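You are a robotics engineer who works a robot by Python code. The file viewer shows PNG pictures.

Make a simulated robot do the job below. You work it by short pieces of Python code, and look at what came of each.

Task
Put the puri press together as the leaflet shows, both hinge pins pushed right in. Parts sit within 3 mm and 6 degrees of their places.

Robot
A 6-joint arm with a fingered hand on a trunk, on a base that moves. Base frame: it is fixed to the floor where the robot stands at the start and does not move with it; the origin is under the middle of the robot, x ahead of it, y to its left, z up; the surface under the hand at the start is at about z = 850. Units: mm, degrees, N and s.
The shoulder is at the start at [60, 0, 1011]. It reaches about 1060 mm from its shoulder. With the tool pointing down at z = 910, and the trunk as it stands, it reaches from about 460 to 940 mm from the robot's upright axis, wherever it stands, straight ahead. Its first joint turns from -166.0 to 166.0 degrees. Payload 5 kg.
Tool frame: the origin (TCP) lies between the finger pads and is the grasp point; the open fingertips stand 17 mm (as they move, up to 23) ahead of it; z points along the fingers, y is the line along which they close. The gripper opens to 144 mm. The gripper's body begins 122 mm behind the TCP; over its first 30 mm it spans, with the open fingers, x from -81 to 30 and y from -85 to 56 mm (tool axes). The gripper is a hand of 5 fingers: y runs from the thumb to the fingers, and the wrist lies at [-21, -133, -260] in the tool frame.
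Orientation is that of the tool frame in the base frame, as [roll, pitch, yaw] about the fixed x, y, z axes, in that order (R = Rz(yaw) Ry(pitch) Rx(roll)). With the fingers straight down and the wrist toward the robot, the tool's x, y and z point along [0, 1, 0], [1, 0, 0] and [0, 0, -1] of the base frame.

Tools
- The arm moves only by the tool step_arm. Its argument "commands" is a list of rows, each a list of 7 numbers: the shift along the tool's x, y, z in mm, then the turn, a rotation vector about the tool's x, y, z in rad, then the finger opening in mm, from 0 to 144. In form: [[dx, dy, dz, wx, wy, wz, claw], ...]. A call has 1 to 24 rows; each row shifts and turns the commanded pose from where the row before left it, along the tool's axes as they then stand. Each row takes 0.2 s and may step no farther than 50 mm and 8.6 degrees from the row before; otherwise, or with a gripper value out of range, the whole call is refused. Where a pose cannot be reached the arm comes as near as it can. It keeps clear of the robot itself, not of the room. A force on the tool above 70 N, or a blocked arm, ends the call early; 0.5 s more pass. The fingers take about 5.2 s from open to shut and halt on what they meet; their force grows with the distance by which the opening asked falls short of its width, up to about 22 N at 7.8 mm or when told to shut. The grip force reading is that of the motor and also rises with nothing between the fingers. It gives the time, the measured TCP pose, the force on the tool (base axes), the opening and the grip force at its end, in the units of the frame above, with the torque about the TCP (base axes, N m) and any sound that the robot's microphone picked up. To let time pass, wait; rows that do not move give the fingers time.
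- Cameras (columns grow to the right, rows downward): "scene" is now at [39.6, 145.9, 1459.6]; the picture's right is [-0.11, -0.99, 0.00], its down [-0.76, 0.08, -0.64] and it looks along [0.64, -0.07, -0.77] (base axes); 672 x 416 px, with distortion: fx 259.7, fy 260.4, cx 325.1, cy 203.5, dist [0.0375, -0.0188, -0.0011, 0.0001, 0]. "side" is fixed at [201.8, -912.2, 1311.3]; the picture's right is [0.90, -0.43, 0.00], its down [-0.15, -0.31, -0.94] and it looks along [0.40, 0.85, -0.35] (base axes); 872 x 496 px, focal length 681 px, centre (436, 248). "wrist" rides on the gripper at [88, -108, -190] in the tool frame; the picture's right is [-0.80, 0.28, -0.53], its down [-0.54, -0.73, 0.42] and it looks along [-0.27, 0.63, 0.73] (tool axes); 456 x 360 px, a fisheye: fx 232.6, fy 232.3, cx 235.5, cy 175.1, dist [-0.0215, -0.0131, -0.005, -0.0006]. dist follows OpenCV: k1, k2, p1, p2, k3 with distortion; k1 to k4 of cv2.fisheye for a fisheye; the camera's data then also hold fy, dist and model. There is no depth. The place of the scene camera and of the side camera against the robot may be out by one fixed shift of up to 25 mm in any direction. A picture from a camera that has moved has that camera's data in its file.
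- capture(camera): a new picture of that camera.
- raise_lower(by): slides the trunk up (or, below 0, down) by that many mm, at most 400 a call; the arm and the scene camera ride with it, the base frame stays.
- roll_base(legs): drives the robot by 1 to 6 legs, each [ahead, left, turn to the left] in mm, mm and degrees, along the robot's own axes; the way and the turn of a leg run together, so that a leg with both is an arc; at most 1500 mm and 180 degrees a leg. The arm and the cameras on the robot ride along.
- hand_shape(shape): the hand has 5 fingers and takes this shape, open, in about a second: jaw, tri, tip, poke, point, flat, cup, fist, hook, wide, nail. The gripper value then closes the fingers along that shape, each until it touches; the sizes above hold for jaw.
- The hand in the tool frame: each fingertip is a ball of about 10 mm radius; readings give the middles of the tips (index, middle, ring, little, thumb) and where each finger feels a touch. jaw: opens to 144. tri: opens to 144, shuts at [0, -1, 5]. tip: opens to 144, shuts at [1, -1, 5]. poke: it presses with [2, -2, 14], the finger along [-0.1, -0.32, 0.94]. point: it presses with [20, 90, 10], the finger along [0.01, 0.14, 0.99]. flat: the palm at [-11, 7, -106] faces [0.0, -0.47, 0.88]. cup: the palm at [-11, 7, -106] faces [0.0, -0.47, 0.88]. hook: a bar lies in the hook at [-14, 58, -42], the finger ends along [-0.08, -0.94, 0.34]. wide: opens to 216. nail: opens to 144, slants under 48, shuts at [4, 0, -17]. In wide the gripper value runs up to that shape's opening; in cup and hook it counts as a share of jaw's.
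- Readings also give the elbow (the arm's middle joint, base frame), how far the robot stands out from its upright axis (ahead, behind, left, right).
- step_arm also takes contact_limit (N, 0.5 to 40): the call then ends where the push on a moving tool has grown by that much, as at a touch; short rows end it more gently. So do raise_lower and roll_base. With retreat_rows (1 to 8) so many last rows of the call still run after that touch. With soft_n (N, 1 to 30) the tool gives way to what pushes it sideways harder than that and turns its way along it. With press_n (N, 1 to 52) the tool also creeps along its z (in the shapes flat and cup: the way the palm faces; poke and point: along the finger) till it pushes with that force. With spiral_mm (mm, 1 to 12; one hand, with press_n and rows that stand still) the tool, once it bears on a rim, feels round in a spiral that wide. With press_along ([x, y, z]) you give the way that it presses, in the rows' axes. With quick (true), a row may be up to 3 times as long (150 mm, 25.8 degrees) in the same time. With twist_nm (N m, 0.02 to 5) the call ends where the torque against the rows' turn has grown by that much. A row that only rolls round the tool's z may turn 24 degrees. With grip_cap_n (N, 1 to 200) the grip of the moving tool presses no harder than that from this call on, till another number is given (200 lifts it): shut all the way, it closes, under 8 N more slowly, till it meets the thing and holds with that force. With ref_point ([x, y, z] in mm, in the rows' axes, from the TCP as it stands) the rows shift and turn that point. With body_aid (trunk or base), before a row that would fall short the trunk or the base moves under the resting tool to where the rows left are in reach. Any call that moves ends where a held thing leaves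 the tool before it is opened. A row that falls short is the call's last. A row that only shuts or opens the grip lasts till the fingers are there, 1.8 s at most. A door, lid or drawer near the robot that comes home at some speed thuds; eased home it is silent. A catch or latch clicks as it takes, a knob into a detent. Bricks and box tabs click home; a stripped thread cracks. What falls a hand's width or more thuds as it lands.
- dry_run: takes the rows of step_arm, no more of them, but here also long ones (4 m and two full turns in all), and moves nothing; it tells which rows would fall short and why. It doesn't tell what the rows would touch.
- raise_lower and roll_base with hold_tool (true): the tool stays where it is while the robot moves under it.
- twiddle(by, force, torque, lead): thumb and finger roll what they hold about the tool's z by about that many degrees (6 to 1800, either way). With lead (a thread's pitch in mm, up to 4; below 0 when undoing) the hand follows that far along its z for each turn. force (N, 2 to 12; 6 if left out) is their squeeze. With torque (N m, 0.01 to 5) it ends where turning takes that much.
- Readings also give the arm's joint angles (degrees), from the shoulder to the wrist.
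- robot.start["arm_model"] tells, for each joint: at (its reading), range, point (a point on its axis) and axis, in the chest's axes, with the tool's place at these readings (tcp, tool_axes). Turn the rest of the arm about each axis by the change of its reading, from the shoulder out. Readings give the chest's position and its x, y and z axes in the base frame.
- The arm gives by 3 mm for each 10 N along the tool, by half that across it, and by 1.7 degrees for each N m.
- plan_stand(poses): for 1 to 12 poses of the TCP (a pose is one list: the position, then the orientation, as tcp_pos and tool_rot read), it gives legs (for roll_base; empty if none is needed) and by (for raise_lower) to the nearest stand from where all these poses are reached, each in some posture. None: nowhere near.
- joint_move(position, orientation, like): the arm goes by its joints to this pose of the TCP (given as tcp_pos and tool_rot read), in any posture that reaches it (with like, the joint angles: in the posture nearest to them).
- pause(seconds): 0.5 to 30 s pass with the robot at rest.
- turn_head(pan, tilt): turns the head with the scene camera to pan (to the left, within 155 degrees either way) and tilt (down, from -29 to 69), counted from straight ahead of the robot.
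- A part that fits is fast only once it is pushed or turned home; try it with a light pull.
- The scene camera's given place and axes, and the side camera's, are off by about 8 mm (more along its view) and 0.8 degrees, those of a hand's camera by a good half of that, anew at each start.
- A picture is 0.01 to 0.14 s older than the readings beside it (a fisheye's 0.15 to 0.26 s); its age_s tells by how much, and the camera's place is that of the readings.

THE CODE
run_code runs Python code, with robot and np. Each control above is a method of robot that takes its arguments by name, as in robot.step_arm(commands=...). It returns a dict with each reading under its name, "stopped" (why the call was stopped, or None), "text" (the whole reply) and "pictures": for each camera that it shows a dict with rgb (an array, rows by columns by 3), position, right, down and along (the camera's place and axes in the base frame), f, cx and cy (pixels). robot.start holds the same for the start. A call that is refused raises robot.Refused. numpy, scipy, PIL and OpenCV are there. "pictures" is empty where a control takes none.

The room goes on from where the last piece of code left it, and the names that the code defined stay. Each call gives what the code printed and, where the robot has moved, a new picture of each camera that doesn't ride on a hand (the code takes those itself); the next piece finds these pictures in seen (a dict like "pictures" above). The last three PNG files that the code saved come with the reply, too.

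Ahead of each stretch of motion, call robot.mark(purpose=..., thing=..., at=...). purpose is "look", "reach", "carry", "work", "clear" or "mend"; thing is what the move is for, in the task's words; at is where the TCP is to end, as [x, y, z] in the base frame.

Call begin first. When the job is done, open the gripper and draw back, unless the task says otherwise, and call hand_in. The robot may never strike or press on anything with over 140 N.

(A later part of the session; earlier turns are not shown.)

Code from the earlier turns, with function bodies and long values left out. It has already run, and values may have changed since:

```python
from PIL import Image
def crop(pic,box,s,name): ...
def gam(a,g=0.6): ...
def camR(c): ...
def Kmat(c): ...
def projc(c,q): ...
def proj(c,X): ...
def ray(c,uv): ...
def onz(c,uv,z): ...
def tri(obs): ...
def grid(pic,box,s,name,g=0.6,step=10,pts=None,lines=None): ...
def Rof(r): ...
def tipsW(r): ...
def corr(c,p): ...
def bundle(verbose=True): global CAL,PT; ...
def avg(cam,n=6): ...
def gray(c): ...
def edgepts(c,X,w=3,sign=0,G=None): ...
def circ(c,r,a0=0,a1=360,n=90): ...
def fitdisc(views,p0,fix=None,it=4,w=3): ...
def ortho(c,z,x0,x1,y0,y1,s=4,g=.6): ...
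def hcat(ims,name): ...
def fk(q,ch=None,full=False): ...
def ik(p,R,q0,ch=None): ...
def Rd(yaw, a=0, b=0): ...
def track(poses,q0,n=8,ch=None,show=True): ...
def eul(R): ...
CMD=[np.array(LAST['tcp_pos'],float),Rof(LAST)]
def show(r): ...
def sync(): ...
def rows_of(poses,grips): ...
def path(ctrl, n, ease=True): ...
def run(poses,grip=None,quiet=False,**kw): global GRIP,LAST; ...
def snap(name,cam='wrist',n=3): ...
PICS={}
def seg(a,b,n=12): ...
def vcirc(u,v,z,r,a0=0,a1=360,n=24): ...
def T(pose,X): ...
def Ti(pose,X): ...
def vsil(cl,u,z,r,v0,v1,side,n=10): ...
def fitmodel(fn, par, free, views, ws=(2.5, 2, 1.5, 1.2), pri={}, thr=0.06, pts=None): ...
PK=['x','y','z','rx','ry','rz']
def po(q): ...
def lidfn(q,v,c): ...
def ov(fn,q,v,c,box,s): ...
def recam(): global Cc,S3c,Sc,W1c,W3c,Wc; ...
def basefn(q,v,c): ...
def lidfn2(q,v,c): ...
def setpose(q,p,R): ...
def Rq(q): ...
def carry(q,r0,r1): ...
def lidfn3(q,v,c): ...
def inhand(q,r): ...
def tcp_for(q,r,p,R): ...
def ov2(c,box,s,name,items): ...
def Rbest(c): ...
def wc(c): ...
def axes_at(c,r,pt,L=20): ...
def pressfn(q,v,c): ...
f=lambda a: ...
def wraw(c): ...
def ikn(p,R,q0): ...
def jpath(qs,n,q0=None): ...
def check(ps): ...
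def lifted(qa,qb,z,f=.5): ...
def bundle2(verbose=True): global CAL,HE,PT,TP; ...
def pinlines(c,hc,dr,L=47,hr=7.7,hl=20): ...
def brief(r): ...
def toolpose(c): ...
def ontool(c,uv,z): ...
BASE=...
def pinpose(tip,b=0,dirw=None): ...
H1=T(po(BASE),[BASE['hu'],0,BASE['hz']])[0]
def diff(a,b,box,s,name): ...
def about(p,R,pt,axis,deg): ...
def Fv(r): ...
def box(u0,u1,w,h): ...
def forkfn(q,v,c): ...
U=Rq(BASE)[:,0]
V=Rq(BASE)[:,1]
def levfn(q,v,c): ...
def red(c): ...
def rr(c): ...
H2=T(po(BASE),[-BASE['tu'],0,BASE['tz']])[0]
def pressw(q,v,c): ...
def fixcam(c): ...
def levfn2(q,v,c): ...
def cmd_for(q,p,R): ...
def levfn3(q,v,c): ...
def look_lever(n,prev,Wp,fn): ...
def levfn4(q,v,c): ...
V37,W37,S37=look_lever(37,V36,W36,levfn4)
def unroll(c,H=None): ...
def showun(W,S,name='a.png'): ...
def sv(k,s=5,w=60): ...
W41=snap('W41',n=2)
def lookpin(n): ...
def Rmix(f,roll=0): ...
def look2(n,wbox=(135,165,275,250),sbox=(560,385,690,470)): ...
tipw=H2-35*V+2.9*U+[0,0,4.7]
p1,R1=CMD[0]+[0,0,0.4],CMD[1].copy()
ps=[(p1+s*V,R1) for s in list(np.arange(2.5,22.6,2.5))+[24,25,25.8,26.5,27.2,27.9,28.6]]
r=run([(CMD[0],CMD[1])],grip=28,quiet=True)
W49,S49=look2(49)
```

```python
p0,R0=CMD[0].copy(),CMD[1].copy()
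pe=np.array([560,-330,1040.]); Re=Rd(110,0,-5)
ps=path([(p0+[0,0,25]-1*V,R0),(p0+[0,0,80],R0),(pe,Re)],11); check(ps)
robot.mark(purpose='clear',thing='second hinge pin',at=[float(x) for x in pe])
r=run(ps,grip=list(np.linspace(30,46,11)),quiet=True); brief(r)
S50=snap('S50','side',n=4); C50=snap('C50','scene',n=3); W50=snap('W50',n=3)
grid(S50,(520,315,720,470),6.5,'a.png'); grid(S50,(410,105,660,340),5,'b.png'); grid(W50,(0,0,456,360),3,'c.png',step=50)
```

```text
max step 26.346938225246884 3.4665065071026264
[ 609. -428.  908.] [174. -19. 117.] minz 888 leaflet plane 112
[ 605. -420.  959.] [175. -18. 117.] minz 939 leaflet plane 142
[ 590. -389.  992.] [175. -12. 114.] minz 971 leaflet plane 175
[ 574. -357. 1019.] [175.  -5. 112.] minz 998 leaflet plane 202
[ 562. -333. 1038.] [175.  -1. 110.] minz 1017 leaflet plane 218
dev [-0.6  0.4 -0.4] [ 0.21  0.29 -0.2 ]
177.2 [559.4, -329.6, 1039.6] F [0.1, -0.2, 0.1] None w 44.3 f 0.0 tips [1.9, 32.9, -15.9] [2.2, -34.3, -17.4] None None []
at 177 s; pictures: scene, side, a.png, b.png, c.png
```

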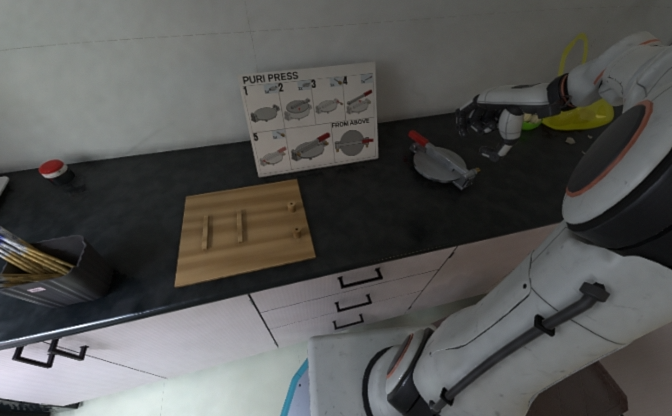

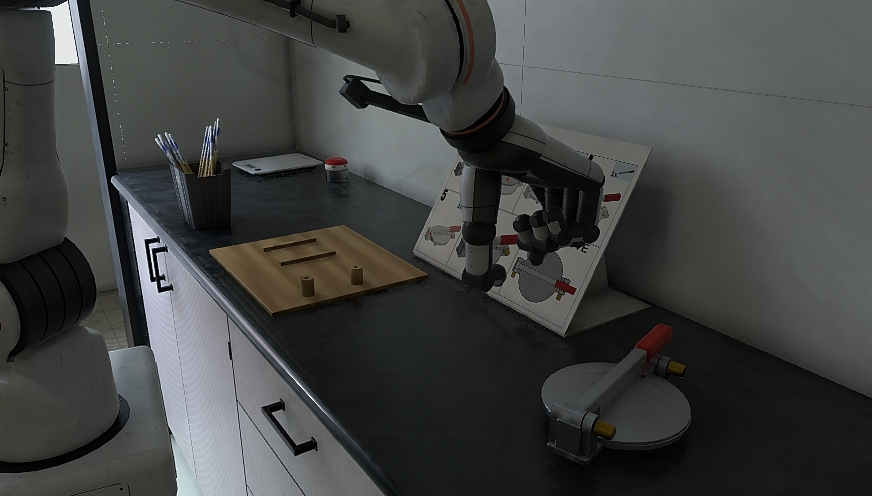

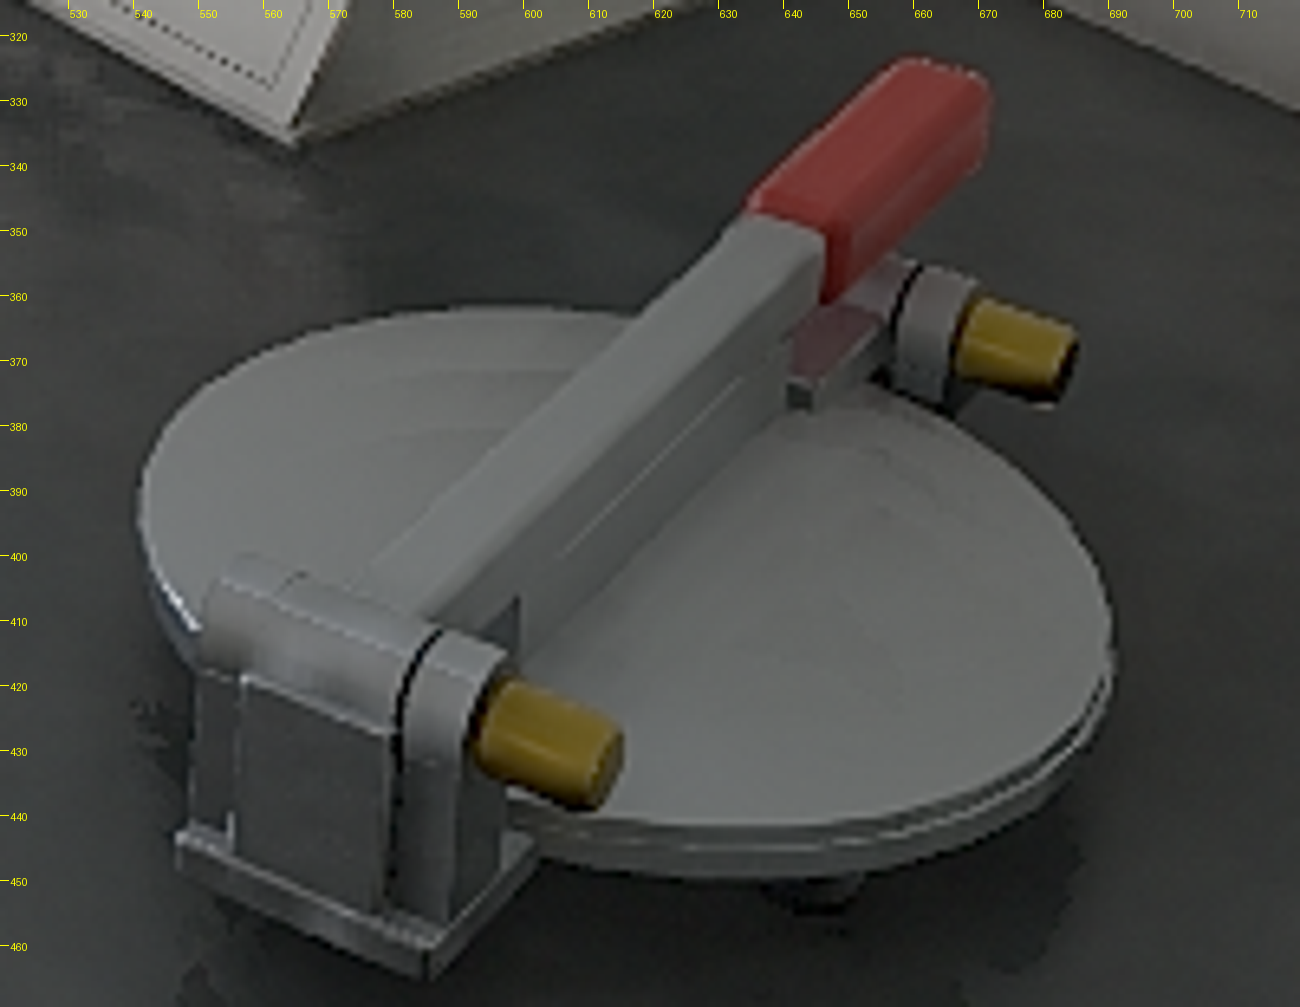

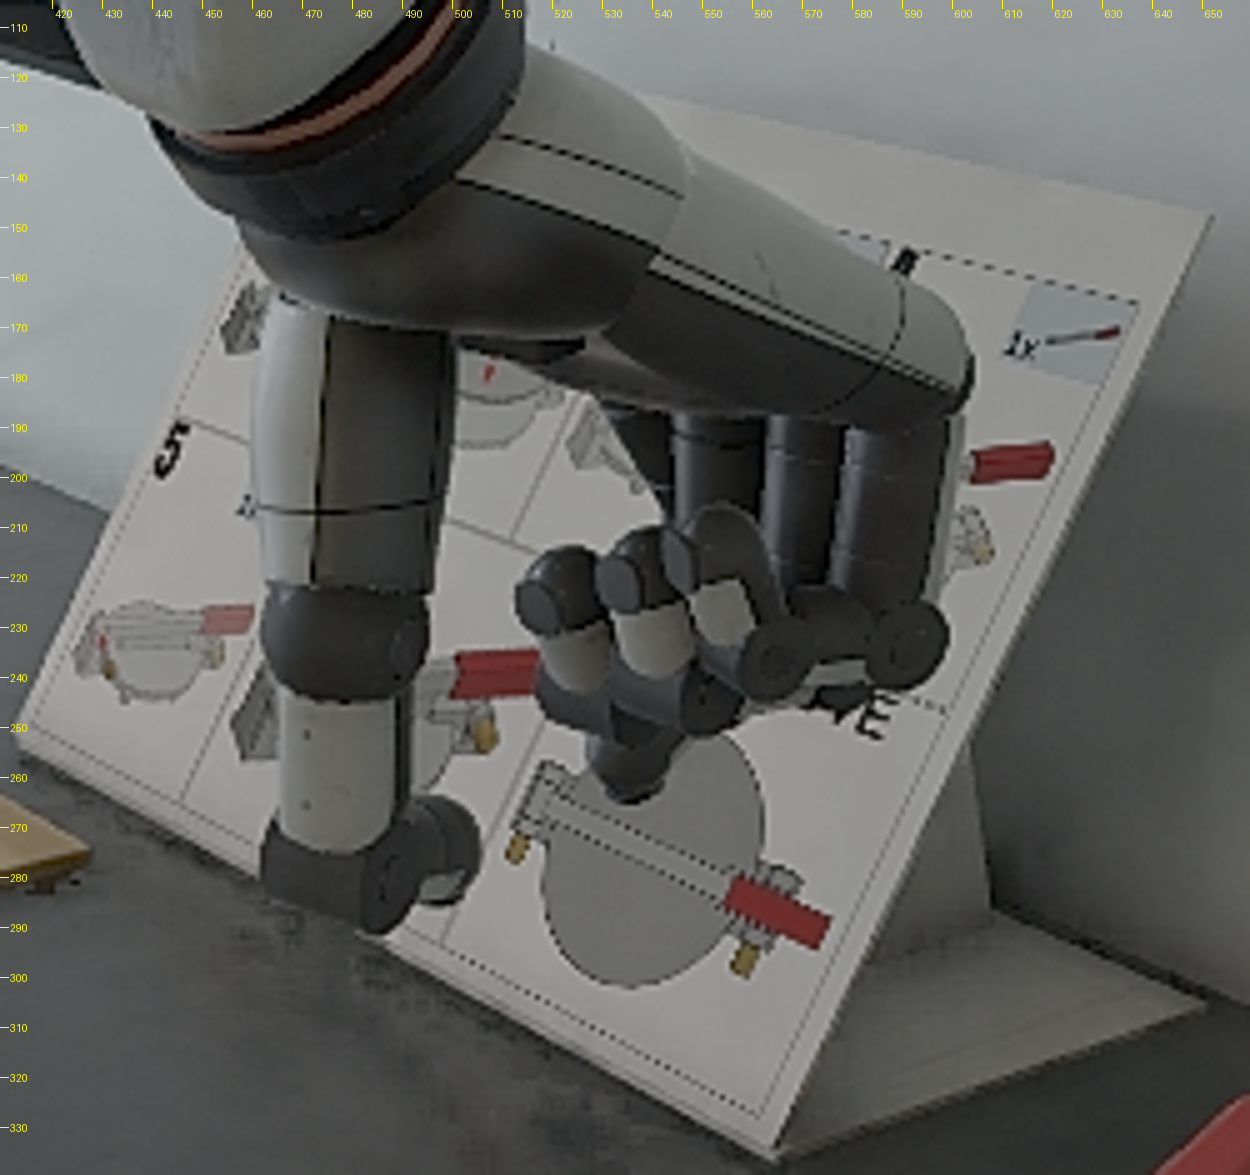

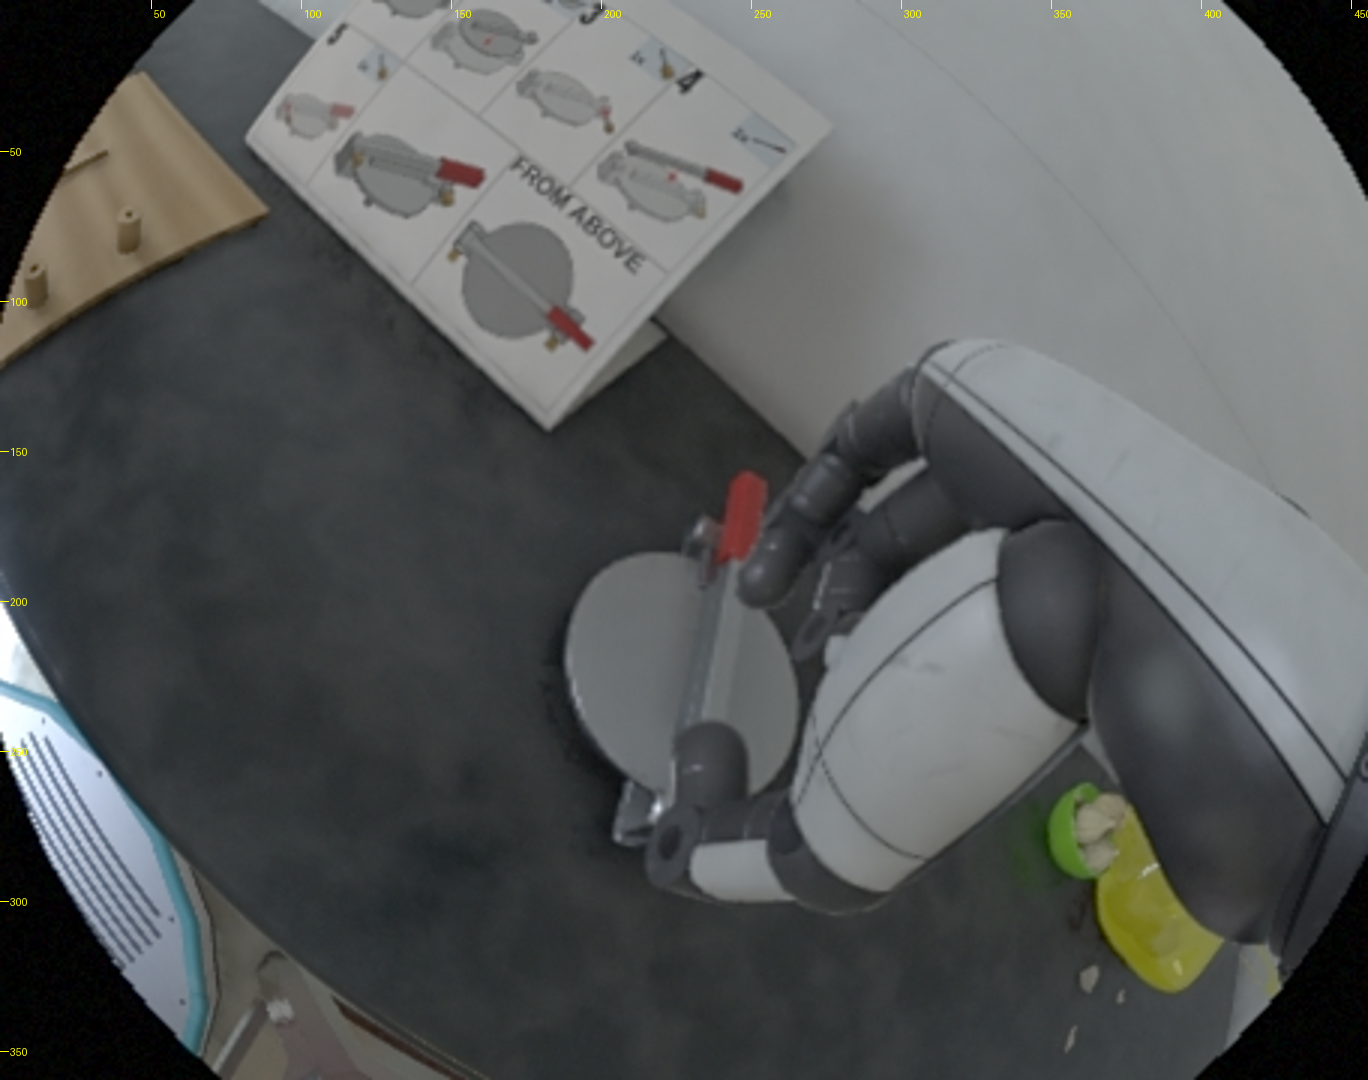

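```python
c=corr(S50,CAL['side'])
def circ(H,v,r): 
    a=np.linspace(0,2*np.pi,60); return proj(c,H+v*V+r*(np.cos(a)[:,None]*U+np.sin(a)[:,None]*np.array([0,0,1.])))
print(H1,H2)
ims=[]
for H,box in ((H1,(648,348,692,386)),(H2,(576,406,620,444))):
    ims.append(grid(S50,box,16,None,lines=[circ(H,-13.6,9.5),circ(H,-23.6,9.5),circ(H,-23.6-19,7.0)]))
hcat(ims,'a.png')
q=dict(V37); q.update(x=H2[0],y=H2[1],z=H2[2],ry=0,rx=0,rz=25.73)
q=fitmodel(levfn4,q,PK,{'S':c,'W':red(wc(W41))},pri=dict(rx=1.0),ws=(3,2.5,2,1.5,1.2))
print('lever in base',Ti(po(BASE),T(po(q),[[0,0,0],[138,0,0],[250,0,0]])))
Image.fromarray(np.vstack([gam(robot.start['pictures']['side']['rgb'],.7),gam(S50['rgb'],.7)])).save('b.png')
Image.fromarray(np.vstack([gam(robot.start['pictures']['scene']['rgb'],.7),gam(C50['rgb'],.7)])).save('c.png')
```

```text
[ 780.88 -312.22  882.58] [ 594.05 -400.61  905.15]
{'x': 592.19, 'y': -401.33, 'z': 906.55, 'rx': 1.41, 'ry': 1.18, 'rz': 25.02} med res 0.18 n 111
lever in base [[-104.93    0.16   34.51]
 [  33.03   -1.54   31.68]
 [ 145.     -2.92   29.38]]
at 177 s; pictures: a.png, b.png, c.png
```

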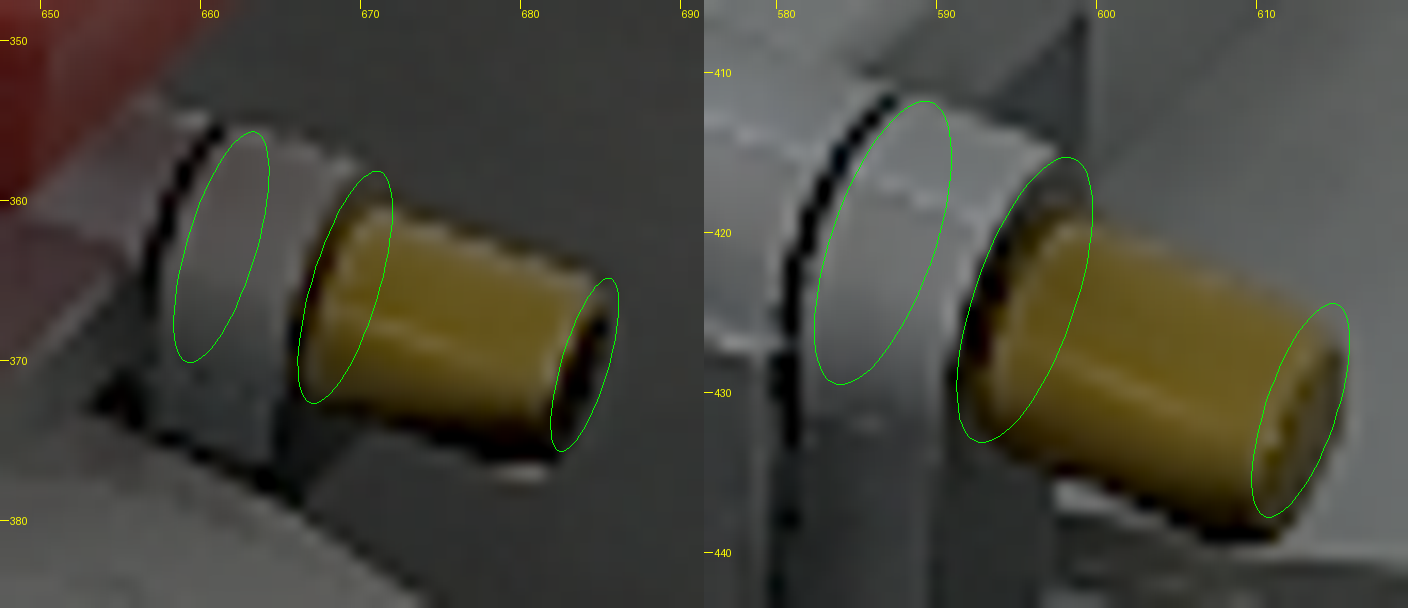

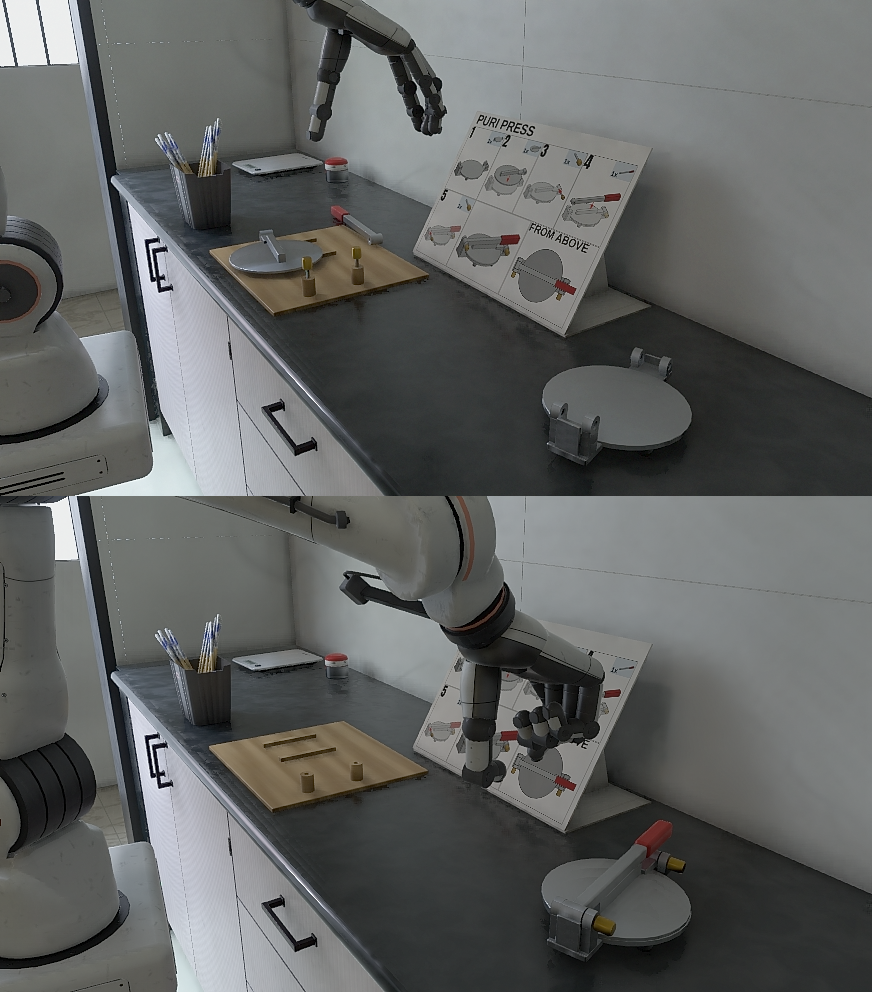

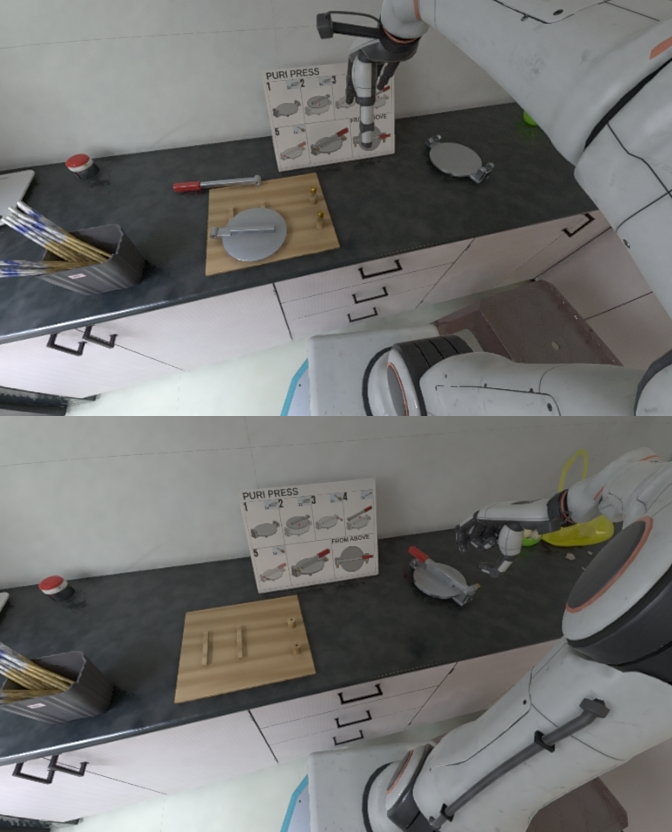

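Request:
hand_in()

```text
Handed in.
```

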